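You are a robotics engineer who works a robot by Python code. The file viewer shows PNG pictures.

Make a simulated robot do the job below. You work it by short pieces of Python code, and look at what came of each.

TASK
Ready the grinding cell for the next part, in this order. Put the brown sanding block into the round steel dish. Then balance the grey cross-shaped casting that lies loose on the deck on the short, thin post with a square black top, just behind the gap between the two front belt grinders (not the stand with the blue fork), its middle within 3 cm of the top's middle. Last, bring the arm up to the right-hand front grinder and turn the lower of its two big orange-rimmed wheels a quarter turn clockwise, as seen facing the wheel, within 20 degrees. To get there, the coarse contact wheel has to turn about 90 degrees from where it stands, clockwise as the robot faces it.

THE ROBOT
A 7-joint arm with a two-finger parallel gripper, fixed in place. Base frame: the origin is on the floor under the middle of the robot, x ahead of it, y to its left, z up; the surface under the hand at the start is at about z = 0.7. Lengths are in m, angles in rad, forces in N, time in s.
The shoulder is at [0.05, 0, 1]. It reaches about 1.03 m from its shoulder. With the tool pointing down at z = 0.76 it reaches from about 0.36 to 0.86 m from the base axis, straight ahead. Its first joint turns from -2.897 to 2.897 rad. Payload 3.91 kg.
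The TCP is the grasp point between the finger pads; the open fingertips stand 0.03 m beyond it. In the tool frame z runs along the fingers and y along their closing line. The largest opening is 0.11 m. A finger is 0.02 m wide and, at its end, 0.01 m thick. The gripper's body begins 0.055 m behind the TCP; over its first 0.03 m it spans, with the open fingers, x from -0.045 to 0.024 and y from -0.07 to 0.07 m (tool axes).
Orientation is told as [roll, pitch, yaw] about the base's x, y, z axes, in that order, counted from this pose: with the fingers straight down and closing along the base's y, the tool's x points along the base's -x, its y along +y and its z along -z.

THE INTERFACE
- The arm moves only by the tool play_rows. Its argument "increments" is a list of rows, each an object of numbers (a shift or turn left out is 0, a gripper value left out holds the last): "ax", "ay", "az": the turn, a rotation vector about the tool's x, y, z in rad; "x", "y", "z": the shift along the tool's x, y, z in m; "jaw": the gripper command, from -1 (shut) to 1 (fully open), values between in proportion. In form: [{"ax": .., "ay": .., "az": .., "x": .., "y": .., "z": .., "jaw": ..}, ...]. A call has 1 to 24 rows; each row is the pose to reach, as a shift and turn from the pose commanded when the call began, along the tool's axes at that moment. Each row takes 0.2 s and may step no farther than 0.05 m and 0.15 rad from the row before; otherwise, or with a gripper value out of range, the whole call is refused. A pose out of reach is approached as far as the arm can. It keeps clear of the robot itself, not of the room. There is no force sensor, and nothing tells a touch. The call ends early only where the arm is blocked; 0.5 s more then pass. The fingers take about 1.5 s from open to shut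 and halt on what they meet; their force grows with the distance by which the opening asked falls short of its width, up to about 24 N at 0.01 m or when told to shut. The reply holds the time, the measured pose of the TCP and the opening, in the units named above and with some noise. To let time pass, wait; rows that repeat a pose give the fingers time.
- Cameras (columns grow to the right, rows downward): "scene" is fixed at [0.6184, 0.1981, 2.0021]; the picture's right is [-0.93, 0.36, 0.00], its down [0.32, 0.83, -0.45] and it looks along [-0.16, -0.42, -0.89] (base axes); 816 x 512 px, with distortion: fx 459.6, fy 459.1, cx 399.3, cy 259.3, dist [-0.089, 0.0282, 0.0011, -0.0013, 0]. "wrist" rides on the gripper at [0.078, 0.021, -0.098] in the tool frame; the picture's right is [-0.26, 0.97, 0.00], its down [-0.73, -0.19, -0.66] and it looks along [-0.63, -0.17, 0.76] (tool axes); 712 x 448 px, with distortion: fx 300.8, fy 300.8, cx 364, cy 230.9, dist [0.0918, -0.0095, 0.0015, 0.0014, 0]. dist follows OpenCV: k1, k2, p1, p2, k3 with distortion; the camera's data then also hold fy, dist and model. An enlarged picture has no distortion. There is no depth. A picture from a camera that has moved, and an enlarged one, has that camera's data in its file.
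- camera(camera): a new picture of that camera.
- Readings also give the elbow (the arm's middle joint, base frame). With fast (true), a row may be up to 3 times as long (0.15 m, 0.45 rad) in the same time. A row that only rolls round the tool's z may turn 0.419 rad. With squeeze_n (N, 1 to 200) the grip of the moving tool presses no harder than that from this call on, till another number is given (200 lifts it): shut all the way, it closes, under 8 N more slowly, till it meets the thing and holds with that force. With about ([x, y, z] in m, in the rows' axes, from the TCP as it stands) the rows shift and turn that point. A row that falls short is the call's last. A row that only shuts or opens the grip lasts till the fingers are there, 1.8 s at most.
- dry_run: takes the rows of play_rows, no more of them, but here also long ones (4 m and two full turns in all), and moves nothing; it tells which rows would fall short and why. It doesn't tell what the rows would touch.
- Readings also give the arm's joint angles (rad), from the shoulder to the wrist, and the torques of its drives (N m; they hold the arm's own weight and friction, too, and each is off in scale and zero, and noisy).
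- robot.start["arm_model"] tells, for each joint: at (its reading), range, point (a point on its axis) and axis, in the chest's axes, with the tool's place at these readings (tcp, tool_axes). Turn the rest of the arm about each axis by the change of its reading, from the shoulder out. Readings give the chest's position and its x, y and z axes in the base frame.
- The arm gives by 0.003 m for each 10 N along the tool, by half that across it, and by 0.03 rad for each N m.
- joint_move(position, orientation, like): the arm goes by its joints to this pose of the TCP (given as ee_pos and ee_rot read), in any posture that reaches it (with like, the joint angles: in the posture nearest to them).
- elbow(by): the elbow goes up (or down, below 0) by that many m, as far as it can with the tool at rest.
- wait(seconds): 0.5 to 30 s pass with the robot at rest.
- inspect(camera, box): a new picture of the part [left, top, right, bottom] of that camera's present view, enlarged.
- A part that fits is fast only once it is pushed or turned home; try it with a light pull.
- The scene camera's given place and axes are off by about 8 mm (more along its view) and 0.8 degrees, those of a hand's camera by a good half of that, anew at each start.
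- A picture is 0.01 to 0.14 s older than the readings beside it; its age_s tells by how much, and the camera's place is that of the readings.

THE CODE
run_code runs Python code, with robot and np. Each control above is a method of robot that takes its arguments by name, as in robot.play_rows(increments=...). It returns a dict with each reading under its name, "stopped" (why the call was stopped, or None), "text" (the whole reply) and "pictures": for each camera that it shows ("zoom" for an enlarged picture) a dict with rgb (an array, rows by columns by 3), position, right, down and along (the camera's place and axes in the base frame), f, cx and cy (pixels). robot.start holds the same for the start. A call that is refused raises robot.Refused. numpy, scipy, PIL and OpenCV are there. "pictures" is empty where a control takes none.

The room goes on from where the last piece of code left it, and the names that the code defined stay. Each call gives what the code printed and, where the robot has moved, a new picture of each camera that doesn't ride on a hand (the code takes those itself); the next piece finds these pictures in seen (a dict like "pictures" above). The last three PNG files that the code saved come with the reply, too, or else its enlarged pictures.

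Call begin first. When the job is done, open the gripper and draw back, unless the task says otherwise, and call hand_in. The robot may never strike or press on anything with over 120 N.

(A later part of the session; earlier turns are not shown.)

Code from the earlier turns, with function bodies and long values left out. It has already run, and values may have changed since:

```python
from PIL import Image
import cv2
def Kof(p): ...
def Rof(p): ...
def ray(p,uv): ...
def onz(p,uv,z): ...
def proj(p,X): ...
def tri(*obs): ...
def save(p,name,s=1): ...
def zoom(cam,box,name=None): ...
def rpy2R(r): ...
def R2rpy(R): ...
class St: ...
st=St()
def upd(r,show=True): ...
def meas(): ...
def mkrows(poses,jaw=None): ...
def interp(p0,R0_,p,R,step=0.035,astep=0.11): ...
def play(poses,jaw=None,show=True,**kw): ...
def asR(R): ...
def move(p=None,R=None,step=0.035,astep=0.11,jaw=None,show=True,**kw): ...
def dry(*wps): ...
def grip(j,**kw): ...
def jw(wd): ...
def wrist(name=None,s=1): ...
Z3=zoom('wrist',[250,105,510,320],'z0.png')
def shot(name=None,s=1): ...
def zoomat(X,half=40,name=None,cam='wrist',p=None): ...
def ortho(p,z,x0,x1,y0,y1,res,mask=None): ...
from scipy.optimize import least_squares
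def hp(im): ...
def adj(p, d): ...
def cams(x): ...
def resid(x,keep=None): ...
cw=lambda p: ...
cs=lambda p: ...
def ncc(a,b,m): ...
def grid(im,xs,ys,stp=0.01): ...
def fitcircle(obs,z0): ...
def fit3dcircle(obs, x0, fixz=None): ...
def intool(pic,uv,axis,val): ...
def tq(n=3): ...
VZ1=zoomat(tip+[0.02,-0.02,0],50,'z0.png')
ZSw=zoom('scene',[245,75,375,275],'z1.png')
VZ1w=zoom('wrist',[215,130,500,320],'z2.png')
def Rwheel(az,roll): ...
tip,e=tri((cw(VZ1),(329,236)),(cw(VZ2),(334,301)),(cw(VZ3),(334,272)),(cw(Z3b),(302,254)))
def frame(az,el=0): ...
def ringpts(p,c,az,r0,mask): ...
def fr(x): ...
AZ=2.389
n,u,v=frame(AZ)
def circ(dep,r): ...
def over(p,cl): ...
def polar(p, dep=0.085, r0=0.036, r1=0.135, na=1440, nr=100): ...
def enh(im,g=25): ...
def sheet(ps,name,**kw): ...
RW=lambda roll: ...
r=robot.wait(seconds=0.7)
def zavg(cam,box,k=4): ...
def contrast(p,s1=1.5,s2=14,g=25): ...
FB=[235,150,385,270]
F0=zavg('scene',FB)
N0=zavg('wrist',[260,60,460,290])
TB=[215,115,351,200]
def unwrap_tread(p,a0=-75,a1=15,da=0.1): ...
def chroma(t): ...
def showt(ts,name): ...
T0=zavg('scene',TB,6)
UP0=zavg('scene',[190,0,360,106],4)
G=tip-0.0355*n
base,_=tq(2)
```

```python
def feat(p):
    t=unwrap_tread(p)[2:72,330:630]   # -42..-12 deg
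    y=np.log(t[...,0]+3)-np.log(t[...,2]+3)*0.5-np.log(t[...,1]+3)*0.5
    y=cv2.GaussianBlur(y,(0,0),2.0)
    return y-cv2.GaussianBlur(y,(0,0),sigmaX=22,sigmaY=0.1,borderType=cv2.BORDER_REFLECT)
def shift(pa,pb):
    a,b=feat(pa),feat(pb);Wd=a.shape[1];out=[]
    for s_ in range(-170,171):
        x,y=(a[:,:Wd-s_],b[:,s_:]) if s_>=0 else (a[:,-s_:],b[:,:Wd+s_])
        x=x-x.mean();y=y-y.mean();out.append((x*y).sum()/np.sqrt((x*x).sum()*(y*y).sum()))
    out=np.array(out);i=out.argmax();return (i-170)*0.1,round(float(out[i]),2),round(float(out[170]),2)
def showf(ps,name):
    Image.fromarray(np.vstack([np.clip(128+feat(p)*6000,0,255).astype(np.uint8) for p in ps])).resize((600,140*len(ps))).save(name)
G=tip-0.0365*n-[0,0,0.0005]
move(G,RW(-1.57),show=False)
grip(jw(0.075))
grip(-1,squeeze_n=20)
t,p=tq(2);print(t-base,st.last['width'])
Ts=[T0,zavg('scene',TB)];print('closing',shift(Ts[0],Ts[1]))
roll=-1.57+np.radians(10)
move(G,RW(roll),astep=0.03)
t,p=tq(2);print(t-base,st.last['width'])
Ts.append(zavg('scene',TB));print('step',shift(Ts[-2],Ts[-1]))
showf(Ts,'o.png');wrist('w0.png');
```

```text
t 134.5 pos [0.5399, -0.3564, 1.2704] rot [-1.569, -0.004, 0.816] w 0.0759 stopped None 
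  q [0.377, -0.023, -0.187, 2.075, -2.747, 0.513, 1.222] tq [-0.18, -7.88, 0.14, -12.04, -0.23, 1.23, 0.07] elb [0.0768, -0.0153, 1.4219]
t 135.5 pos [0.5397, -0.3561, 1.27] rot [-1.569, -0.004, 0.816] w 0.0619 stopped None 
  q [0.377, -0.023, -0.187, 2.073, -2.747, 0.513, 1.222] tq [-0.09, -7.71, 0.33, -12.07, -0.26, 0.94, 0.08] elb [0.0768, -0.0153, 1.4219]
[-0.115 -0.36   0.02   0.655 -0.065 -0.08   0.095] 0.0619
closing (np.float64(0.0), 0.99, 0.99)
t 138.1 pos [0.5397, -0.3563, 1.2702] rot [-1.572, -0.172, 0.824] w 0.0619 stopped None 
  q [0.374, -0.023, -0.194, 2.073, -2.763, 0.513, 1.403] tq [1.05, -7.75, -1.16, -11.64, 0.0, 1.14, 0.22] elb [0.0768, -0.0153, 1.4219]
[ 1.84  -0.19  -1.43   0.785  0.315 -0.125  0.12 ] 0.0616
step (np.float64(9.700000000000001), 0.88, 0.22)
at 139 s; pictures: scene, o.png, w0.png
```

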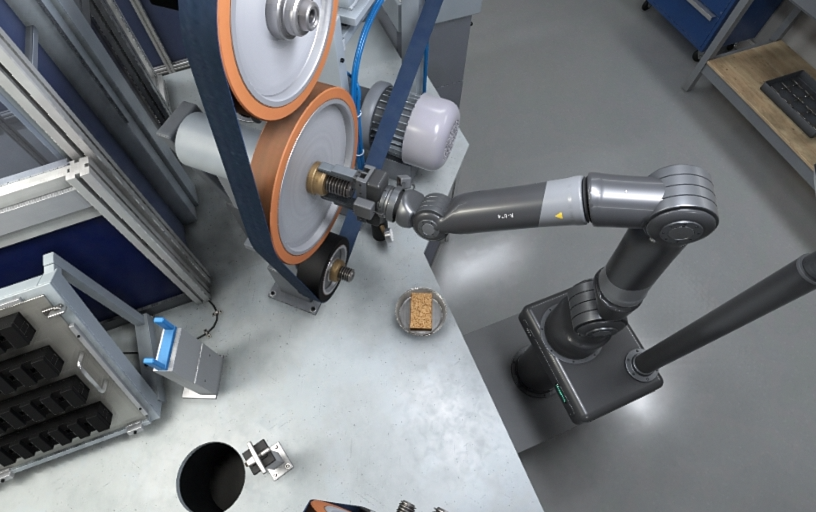

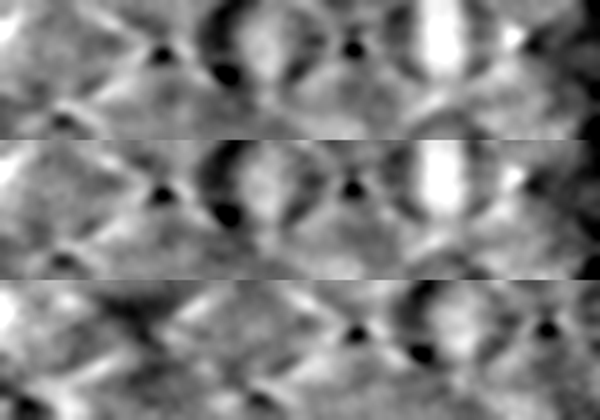

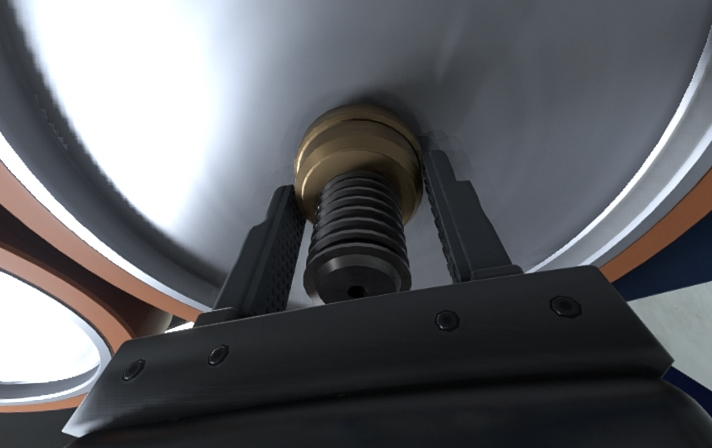

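```python
total=9.7
for k in range(2,10):
    roll=-1.57+np.radians(10*k)
    move(G,RW(roll),astep=0.035,show=False)
    t,p=tq(1)
    Ts.append(zavg('scene',TB,3));sh=shift(Ts[-2],Ts[-1]);total+=sh[0]
    print(k,sh,round(total,1),p,st.last['width'],t-base,st.last['joint angles'][4:])
    if abs(sh[0]-10)>3 or np.abs(t-base).max()>7: print('check');break
showf(Ts[1:],'o.png');wrist('w0.png');
```

```text
2 (np.float64(10.200000000000001), 0.71, 0.2) 19.9 [ 0.5397 -0.3566  1.2703] 0.0616 [ 1.98   0.4   -1.545  2.87   0.29  -0.53   0.21 ] [-2.775, 0.511, 1.593]
3 (np.float64(10.3), 0.8, 0.21) 30.2 [ 0.5399 -0.3568  1.2711] 0.0618 [ 2.91   0.15  -2.115  2.86   0.35  -1.04   0.02 ] [-2.78, 0.513, 1.773]
4 (np.float64(10.0), 0.73, 0.15) 40.2 [ 0.5399 -0.3568  1.2712] 0.062 [ 1.03   0.85  -0.675  2.69   0.11  -1.02   0.19 ] [-2.772, 0.513, 1.939]
5 (np.float64(10.0), 0.75, 0.17) 50.2 [ 0.5398 -0.357   1.2712] 0.0617 [ 0.61   1.06  -0.505  3.21   0.57  -0.45  -0.03 ] [-2.766, 0.515, 2.11]
6 (np.float64(9.700000000000001), 0.76, 0.22) 59.9 [ 0.5398 -0.3572  1.2712] 0.0617 [ 0.83  -0.17  -0.535  1.07  -0.21  -0.36   0.38 ] [-2.761, 0.511, 2.276]
7 (np.float64(10.100000000000001), 0.65, 0.2) 70.0 [ 0.5396 -0.3579  1.2706] 0.062 [-0.39   1.26   0.265  2.53  -0.22  -1.16   0.21 ] [-2.772, 0.517, 2.464]
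8 (np.float64(9.3), 0.47, 0.26) 79.3 [ 0.5393 -0.3577  1.2706] 0.0616 [ 0.3    0.07  -0.385  1.28  -0.33  -0.05   0.36 ] [-2.766, 0.513, 2.628]
9 (np.float64(9.5), 0.65, 0.29) 88.8 [ 0.5393 -0.3576  1.2704] 0.0618 [ 0.12  -0.01   0.105  0.9   -0.14  -0.24   0.19 ] [-2.763, 0.511, 2.805]
at 154 s; pictures: scene, o.png, w0.png
```

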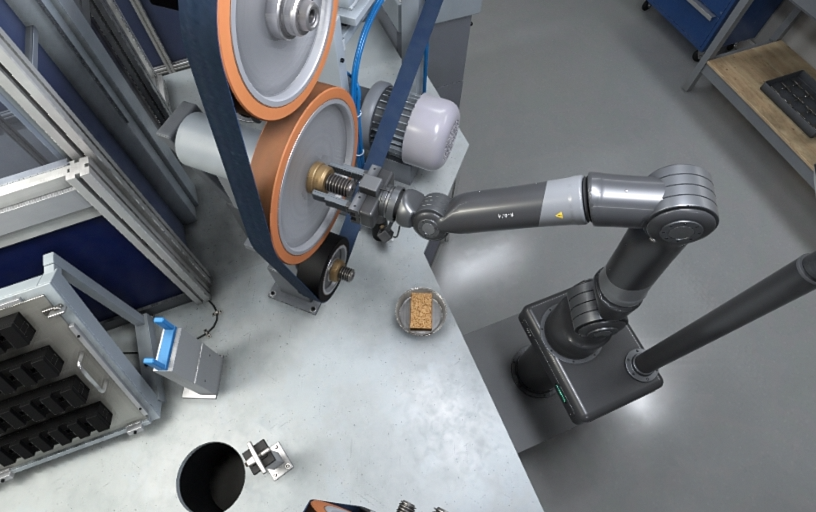

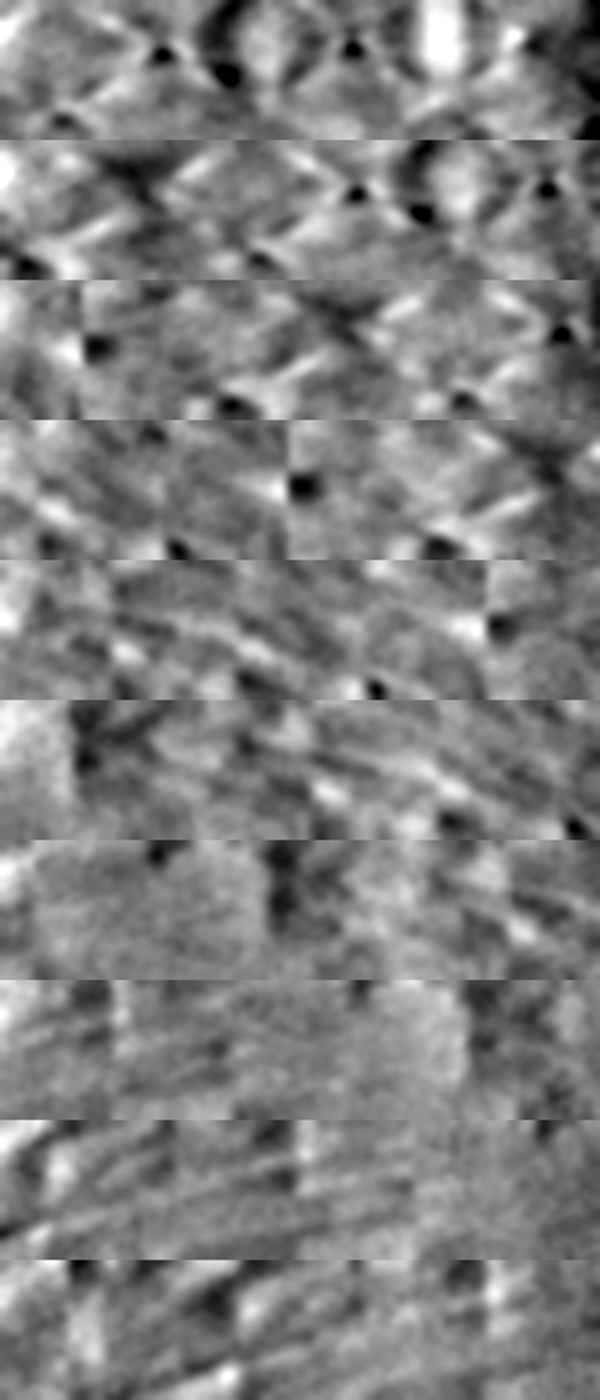

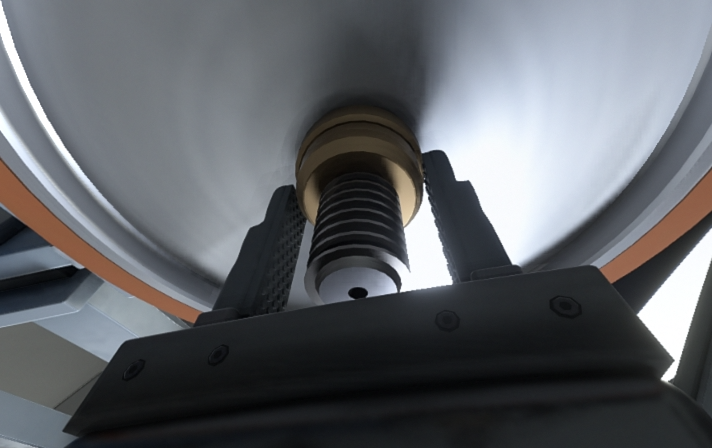

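```python
robot.wait(seconds=1.0)
r=robot.play_rows(increments=[{'jaw':-1}]*3,squeeze_n=5);upd(r,False)
r=robot.play_rows(increments=[{'jaw':float(jw(w_))} for w_ in (0.066,0.069,0.072,0.076,0.08)]);upd(r,False)
grip(1)
robot.wait(seconds=1.5)
Ta=zavg('scene',TB);print('after release',shift(Ts[-1],Ta))
move(tip+0.02*n,RW(roll),step=0.01,show=False)
move(tip+0.11*n,RW(roll),step=0.02)
robot.wait(seconds=5)
Tb=zavg('scene',TB);print('after retreat',shift(Ts[-1],Tb))
UP1=zavg('scene',[190,0,360,106],4)
d=np.abs(UP1['rgbf']/UP1['rgbf'].mean()-UP0['rgbf']/UP0['rgbf'].mean()).mean(2)
Image.fromarray(np.hstack([UP1['rgb'],np.repeat(np.clip(d*1500,0,255).astype(np.uint8)[...,None],3,2)])).save('z0.png')
```

```text
t 158.6 pos [0.538, -0.3574, 1.2709] rot [1.673, -1.565, -2.424] w 0.1101 stopped None 
  q [0.333, -0.023, -0.234, 2.075, -2.761, 0.515, 2.806] tq [-0.18, -8.12, 0.02, -12.4, -0.12, 1.09, -0.01] elb [0.0747, -0.0163, 1.4207]
after release (np.float64(0.0), 0.98, 0.98)
t 163.4 pos [0.4322, -0.256, 1.2698] rot [1.662, -1.565, -2.412] w 0.1101 stopped None 
  q [0.38, -0.38, -0.066, 2.391, -2.508, 0.538, 2.557] tq [0.21, -2.17, 0.2, -12.83, -0.21, 0.91, 0.01] elb [-0.063, 0.0414, 1.4031]
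after retreat (np.float64(0.0), 0.98, 0.98)
at 168 s; pictures: scene, z0.png
```

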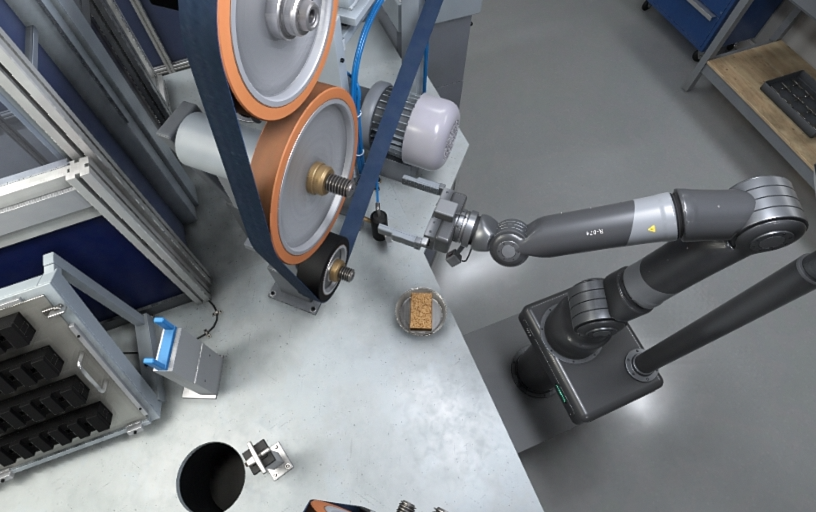

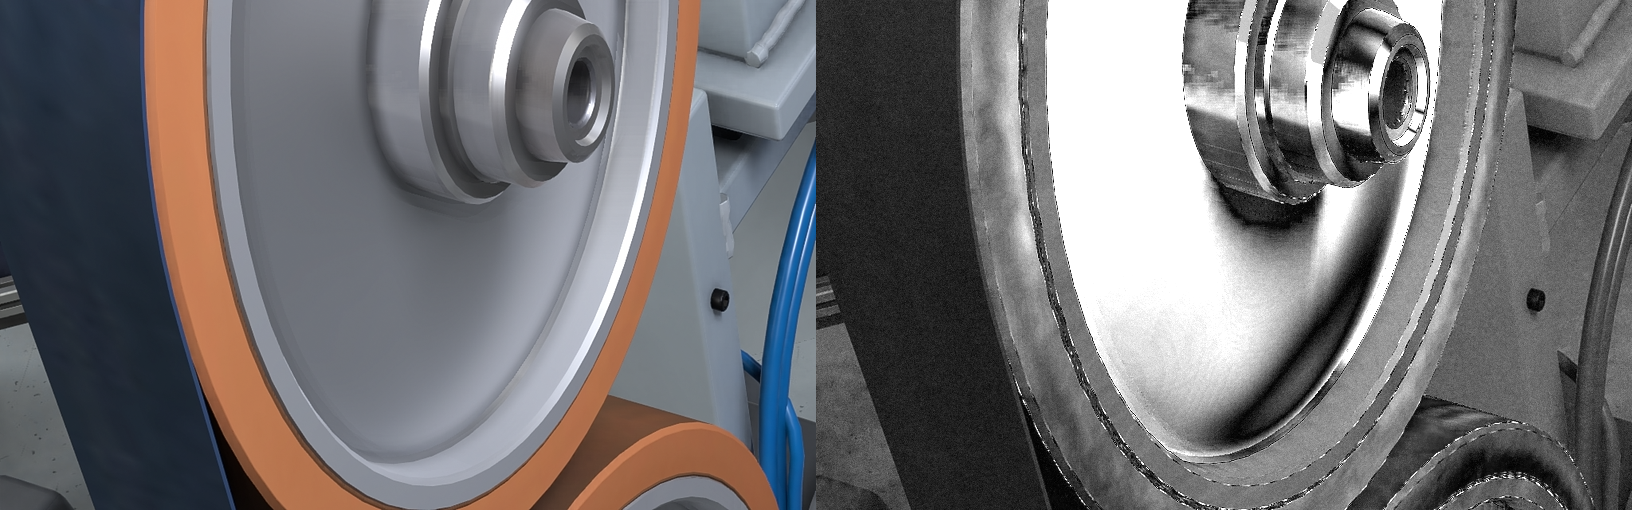

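```python
def ch(p,key='rgbf'):
    t=p[key].astype(np.float32);y=np.log(t[...,0]+3)-np.log(t[...,2]+3)*0.5-np.log(t[...,1]+3)*0.5
    m=cv2.erode((y>0.35).astype(np.uint8),np.ones((7,7))).astype(np.float32)
    g=lambda s_:cv2.GaussianBlur(y*m,(0,0),s_)/(cv2.GaussianBlur(m,(0,0),s_)+1e-6)
    return np.clip(128+(g(2)-g(14))*m*9000,0,255).astype(np.uint8)
Image.fromarray(np.vstack([np.hstack([UP0['rgb'],UP1['rgb']]),np.repeat(np.hstack([ch(UP0),ch(UP1)])[...,None],3,2)])).save('z0.png')
# upper rim as it appears in the stepwise pictures
Image.fromarray(np.vstack([np.hstack([ch(p)[:120,80:480] for p in Ts[i:i+4]]) for i in (0,4)]+[np.hstack([ch(p)[:120,80:480] for p in Ts[8:11]+[Tb]])])).save('z1.png')
```

```text
at 168 s; pictures: z0.png, z1.png
```

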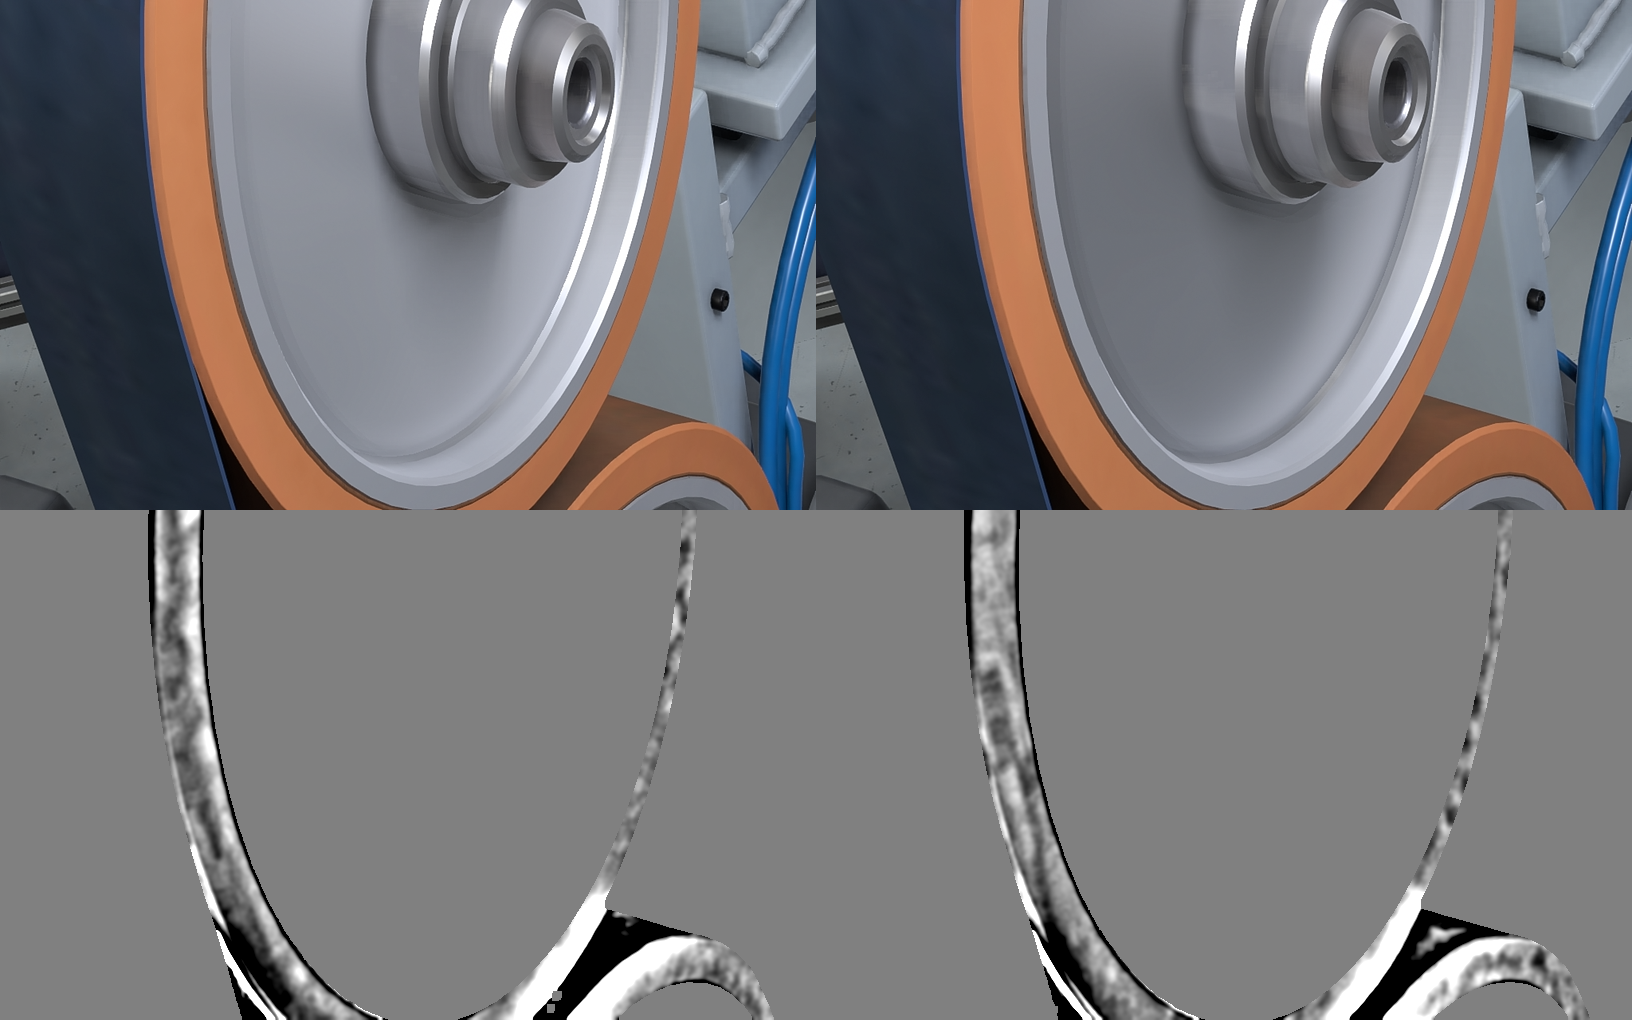

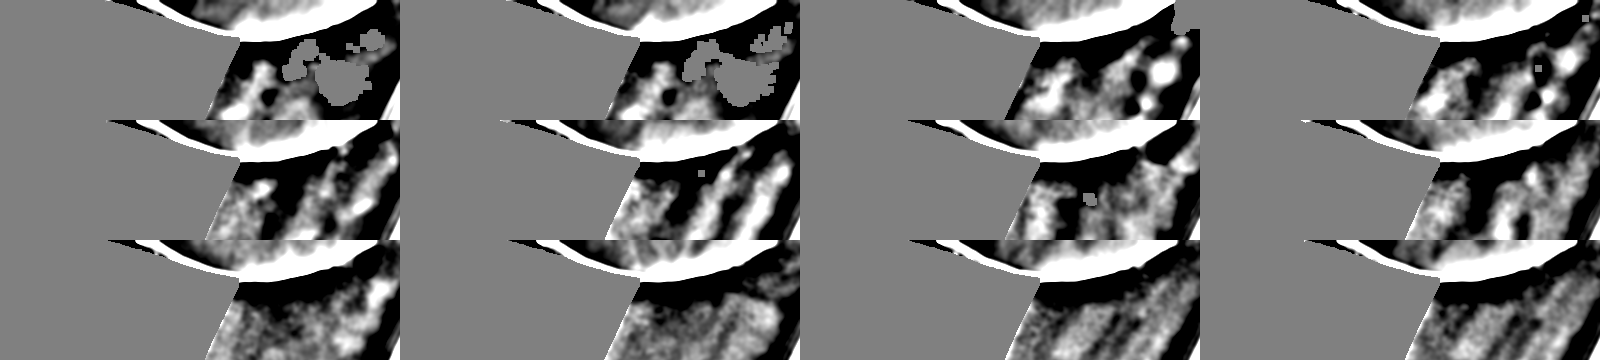

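```python
def onplane(p,uv,dep):
    o,d=ray(p,uv);c=tip-dep*n;X=o+d*((c-o)@n)/(d@n);return np.array([(X-tip)@u,(X-tip)@v])
pts=np.array([onplane(cs(UP0),uv,0.068) for uv in [(204,20),(208,150),(222,270),(262,390),(330,478),(420,510),(520,470),(590,375),(640,240),(668,110),(678,20)]])
s=least_squares(lambda x:np.linalg.norm(pts-x[:2],axis=1)-x[2],[0,0.38,0.157]);print('upper centre/radius',s.x,np.abs(s.fun).max())
cu=s.x[:2]
def rimstrip(p):
    a=np.radians(np.arange(100,330,0.2));rr=np.linspace(s.x[2]+0.003,s.x[2]+0.0135,24);A,Rr=np.meshgrid(a,rr)
    X=tip-0.068*n+(cu[0]+Rr*np.sin(A))[...,None]*u+(cu[1]+Rr*np.cos(A))[...,None]*v
    uv=proj(cs(p),X.reshape(-1,3)).reshape(*A.shape,2).astype(np.float32)
    t=cv2.remap(p['rgbf'],uv[...,0],uv[...,1],cv2.INTER_LINEAR,borderValue=(np.nan,)*3)
    y=np.log(t[...,0]+3)-0.5*np.log(t[...,2]+3)-0.5*np.log(t[...,1]+3)
    m=(np.isfinite(y)&(y>0.35)).astype(np.float32);y=np.nan_to_num(y)*m
    g=lambda sx,sy:cv2.GaussianBlur(y,(0,0),sigmaX=sx,sigmaY=sy)/(cv2.GaussianBlur(m,(0,0),sigmaX=sx,sigmaY=sy)+1e-6)
    f_=(g(2,1.5)-g(20,1.5))*m;return np.clip(f_,-0.02,0.02),m
(a,ma),(b,mb)=rimstrip(UP0),rimstrip(UP1);Wd=a.shape[1];res_=[]
for s_ in range(-600,601):
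    sl=(slice(0,Wd-s_),slice(s_,Wd)) if s_>=0 else (slice(-s_,Wd),slice(0,Wd+s_))
    m=ma[:,sl[0]]*mb[:,sl[1]];x=a[:,sl[0]]*m;y=b[:,sl[1]]*m
    if m.sum()>1500: res_.append(((x*y).sum()/np.sqrt((x*x).sum()*(y*y).sum()),s_*0.2,m.sum()))
print(sorted(res_,reverse=True)[:8])
Image.fromarray(np.clip(128+np.vstack([a,b])*7000,0,255).astype(np.uint8)).resize((Wd,192)).save('o.png')
```

```text
upper centre/radius [0.022  0.3432 0.1303] 0.001808632241034197
[(np.float32(0.8216252), 102.60000000000001, np.float32(7018.0)), (np.float32(0.8212231), 102.4, np.float32(6995.0)), (np.float32(0.80359375), 102.80000000000001, np.float32(7041.0)), (np.float32(0.802441), 102.2, np.float32(6972.0)), (np.float32(0.7686927), 103.0, np.float32(7064.0)), (np.float32(0.7668386), 102.0, np.float32(6948.0)), (np.float32(0.7199189), 103.2, np.float32(7086.0)), (np.float32(0.7168313), 101.80000000000001, np.float32(6924.0))]
at 168 s; pictures: o.png
```

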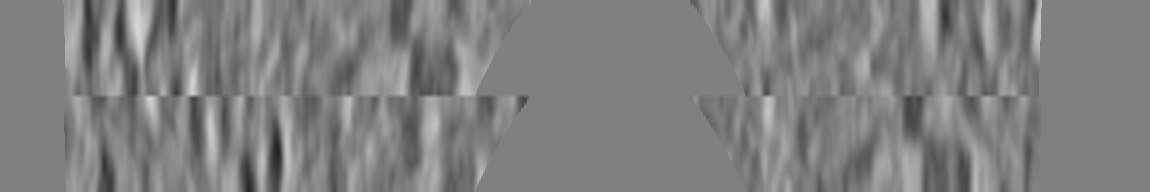

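```python
dry(([0.40,-0.19,1.27],[0,-0.85,-0.65]),([0.35,-0.12,1.25],[0,-0.3,-0.3]))
move([0.40,-0.19,1.27],[0,-0.85,-0.65],astep=0.07,show=False)
move([0.35,-0.1,1.25],[0,-0.3,-0.3],astep=0.08)
r=robot.wait(seconds=3);upd(r)
Tc=zavg('scene',TB);print('wheel drift',shift(Ts[-1],Tc))
zoom('scene',[385,280,460,345],'z0.png');zoom('scene',[225,430,305,480],'z1.png');zoomat([0.39,-0.233,0.73],45,'z2.png');
```

```text
every row is in reach
t 173.9 pos [0.3503, -0.0995, 1.2503] rot [-0.001, -0.305, -0.302] w 0.1101 stopped None 
  q [-0.311, -0.497, -0.368, 1.988, -0.257, 1.33, 0.284] tq [-0.24, 1.05, 2.03, -11.66, 0.02, -0.31, 0.06] elb [-0.1084, -0.0648, 1.387]
t 176.9 pos [0.3506, -0.0996, 1.2502] rot [0.001, -0.305, -0.302] w 0.1101 stopped None 
  q [-0.311, -0.497, -0.368, 1.988, -0.257, 1.33, 0.284] tq [-0.05, 0.69, 2.2, -11.72, -0.06, -0.38, 0.05] elb [-0.1084, -0.0648, 1.387]
wheel drift (np.float64(0.0), 0.97, 0.97)
at 177 s; pictures: scene, z0.png, z1.png, z2.png
```

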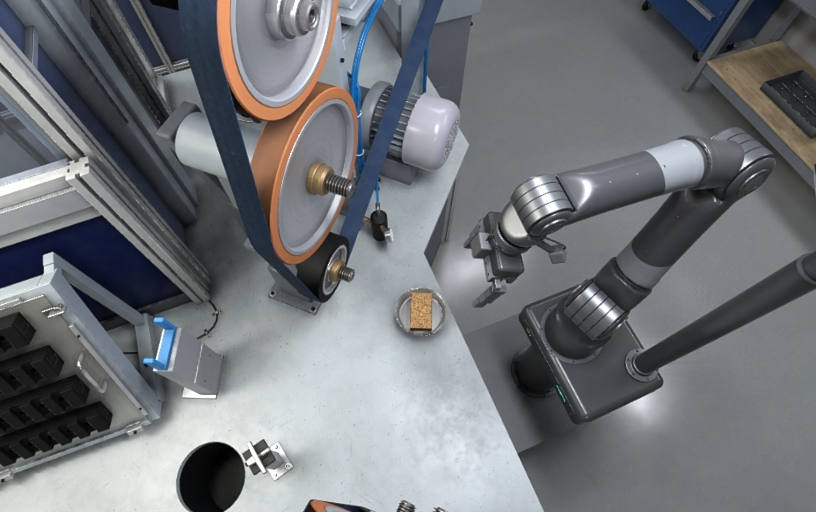

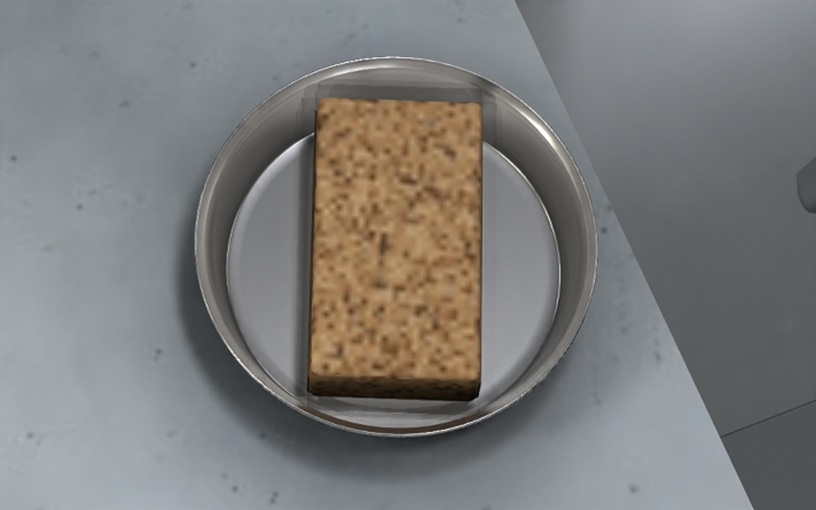

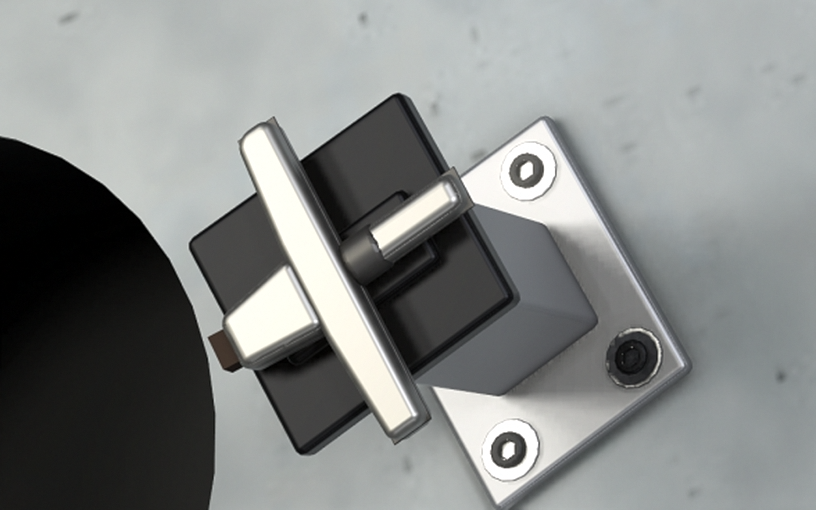

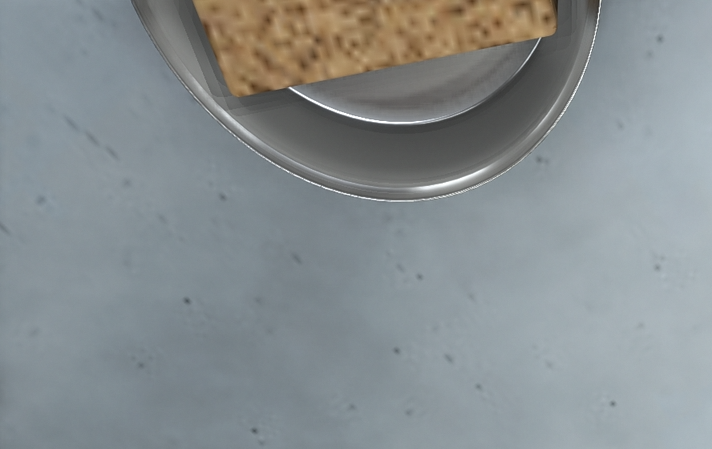

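Request:
hand_in()

```text
Handed in.
```

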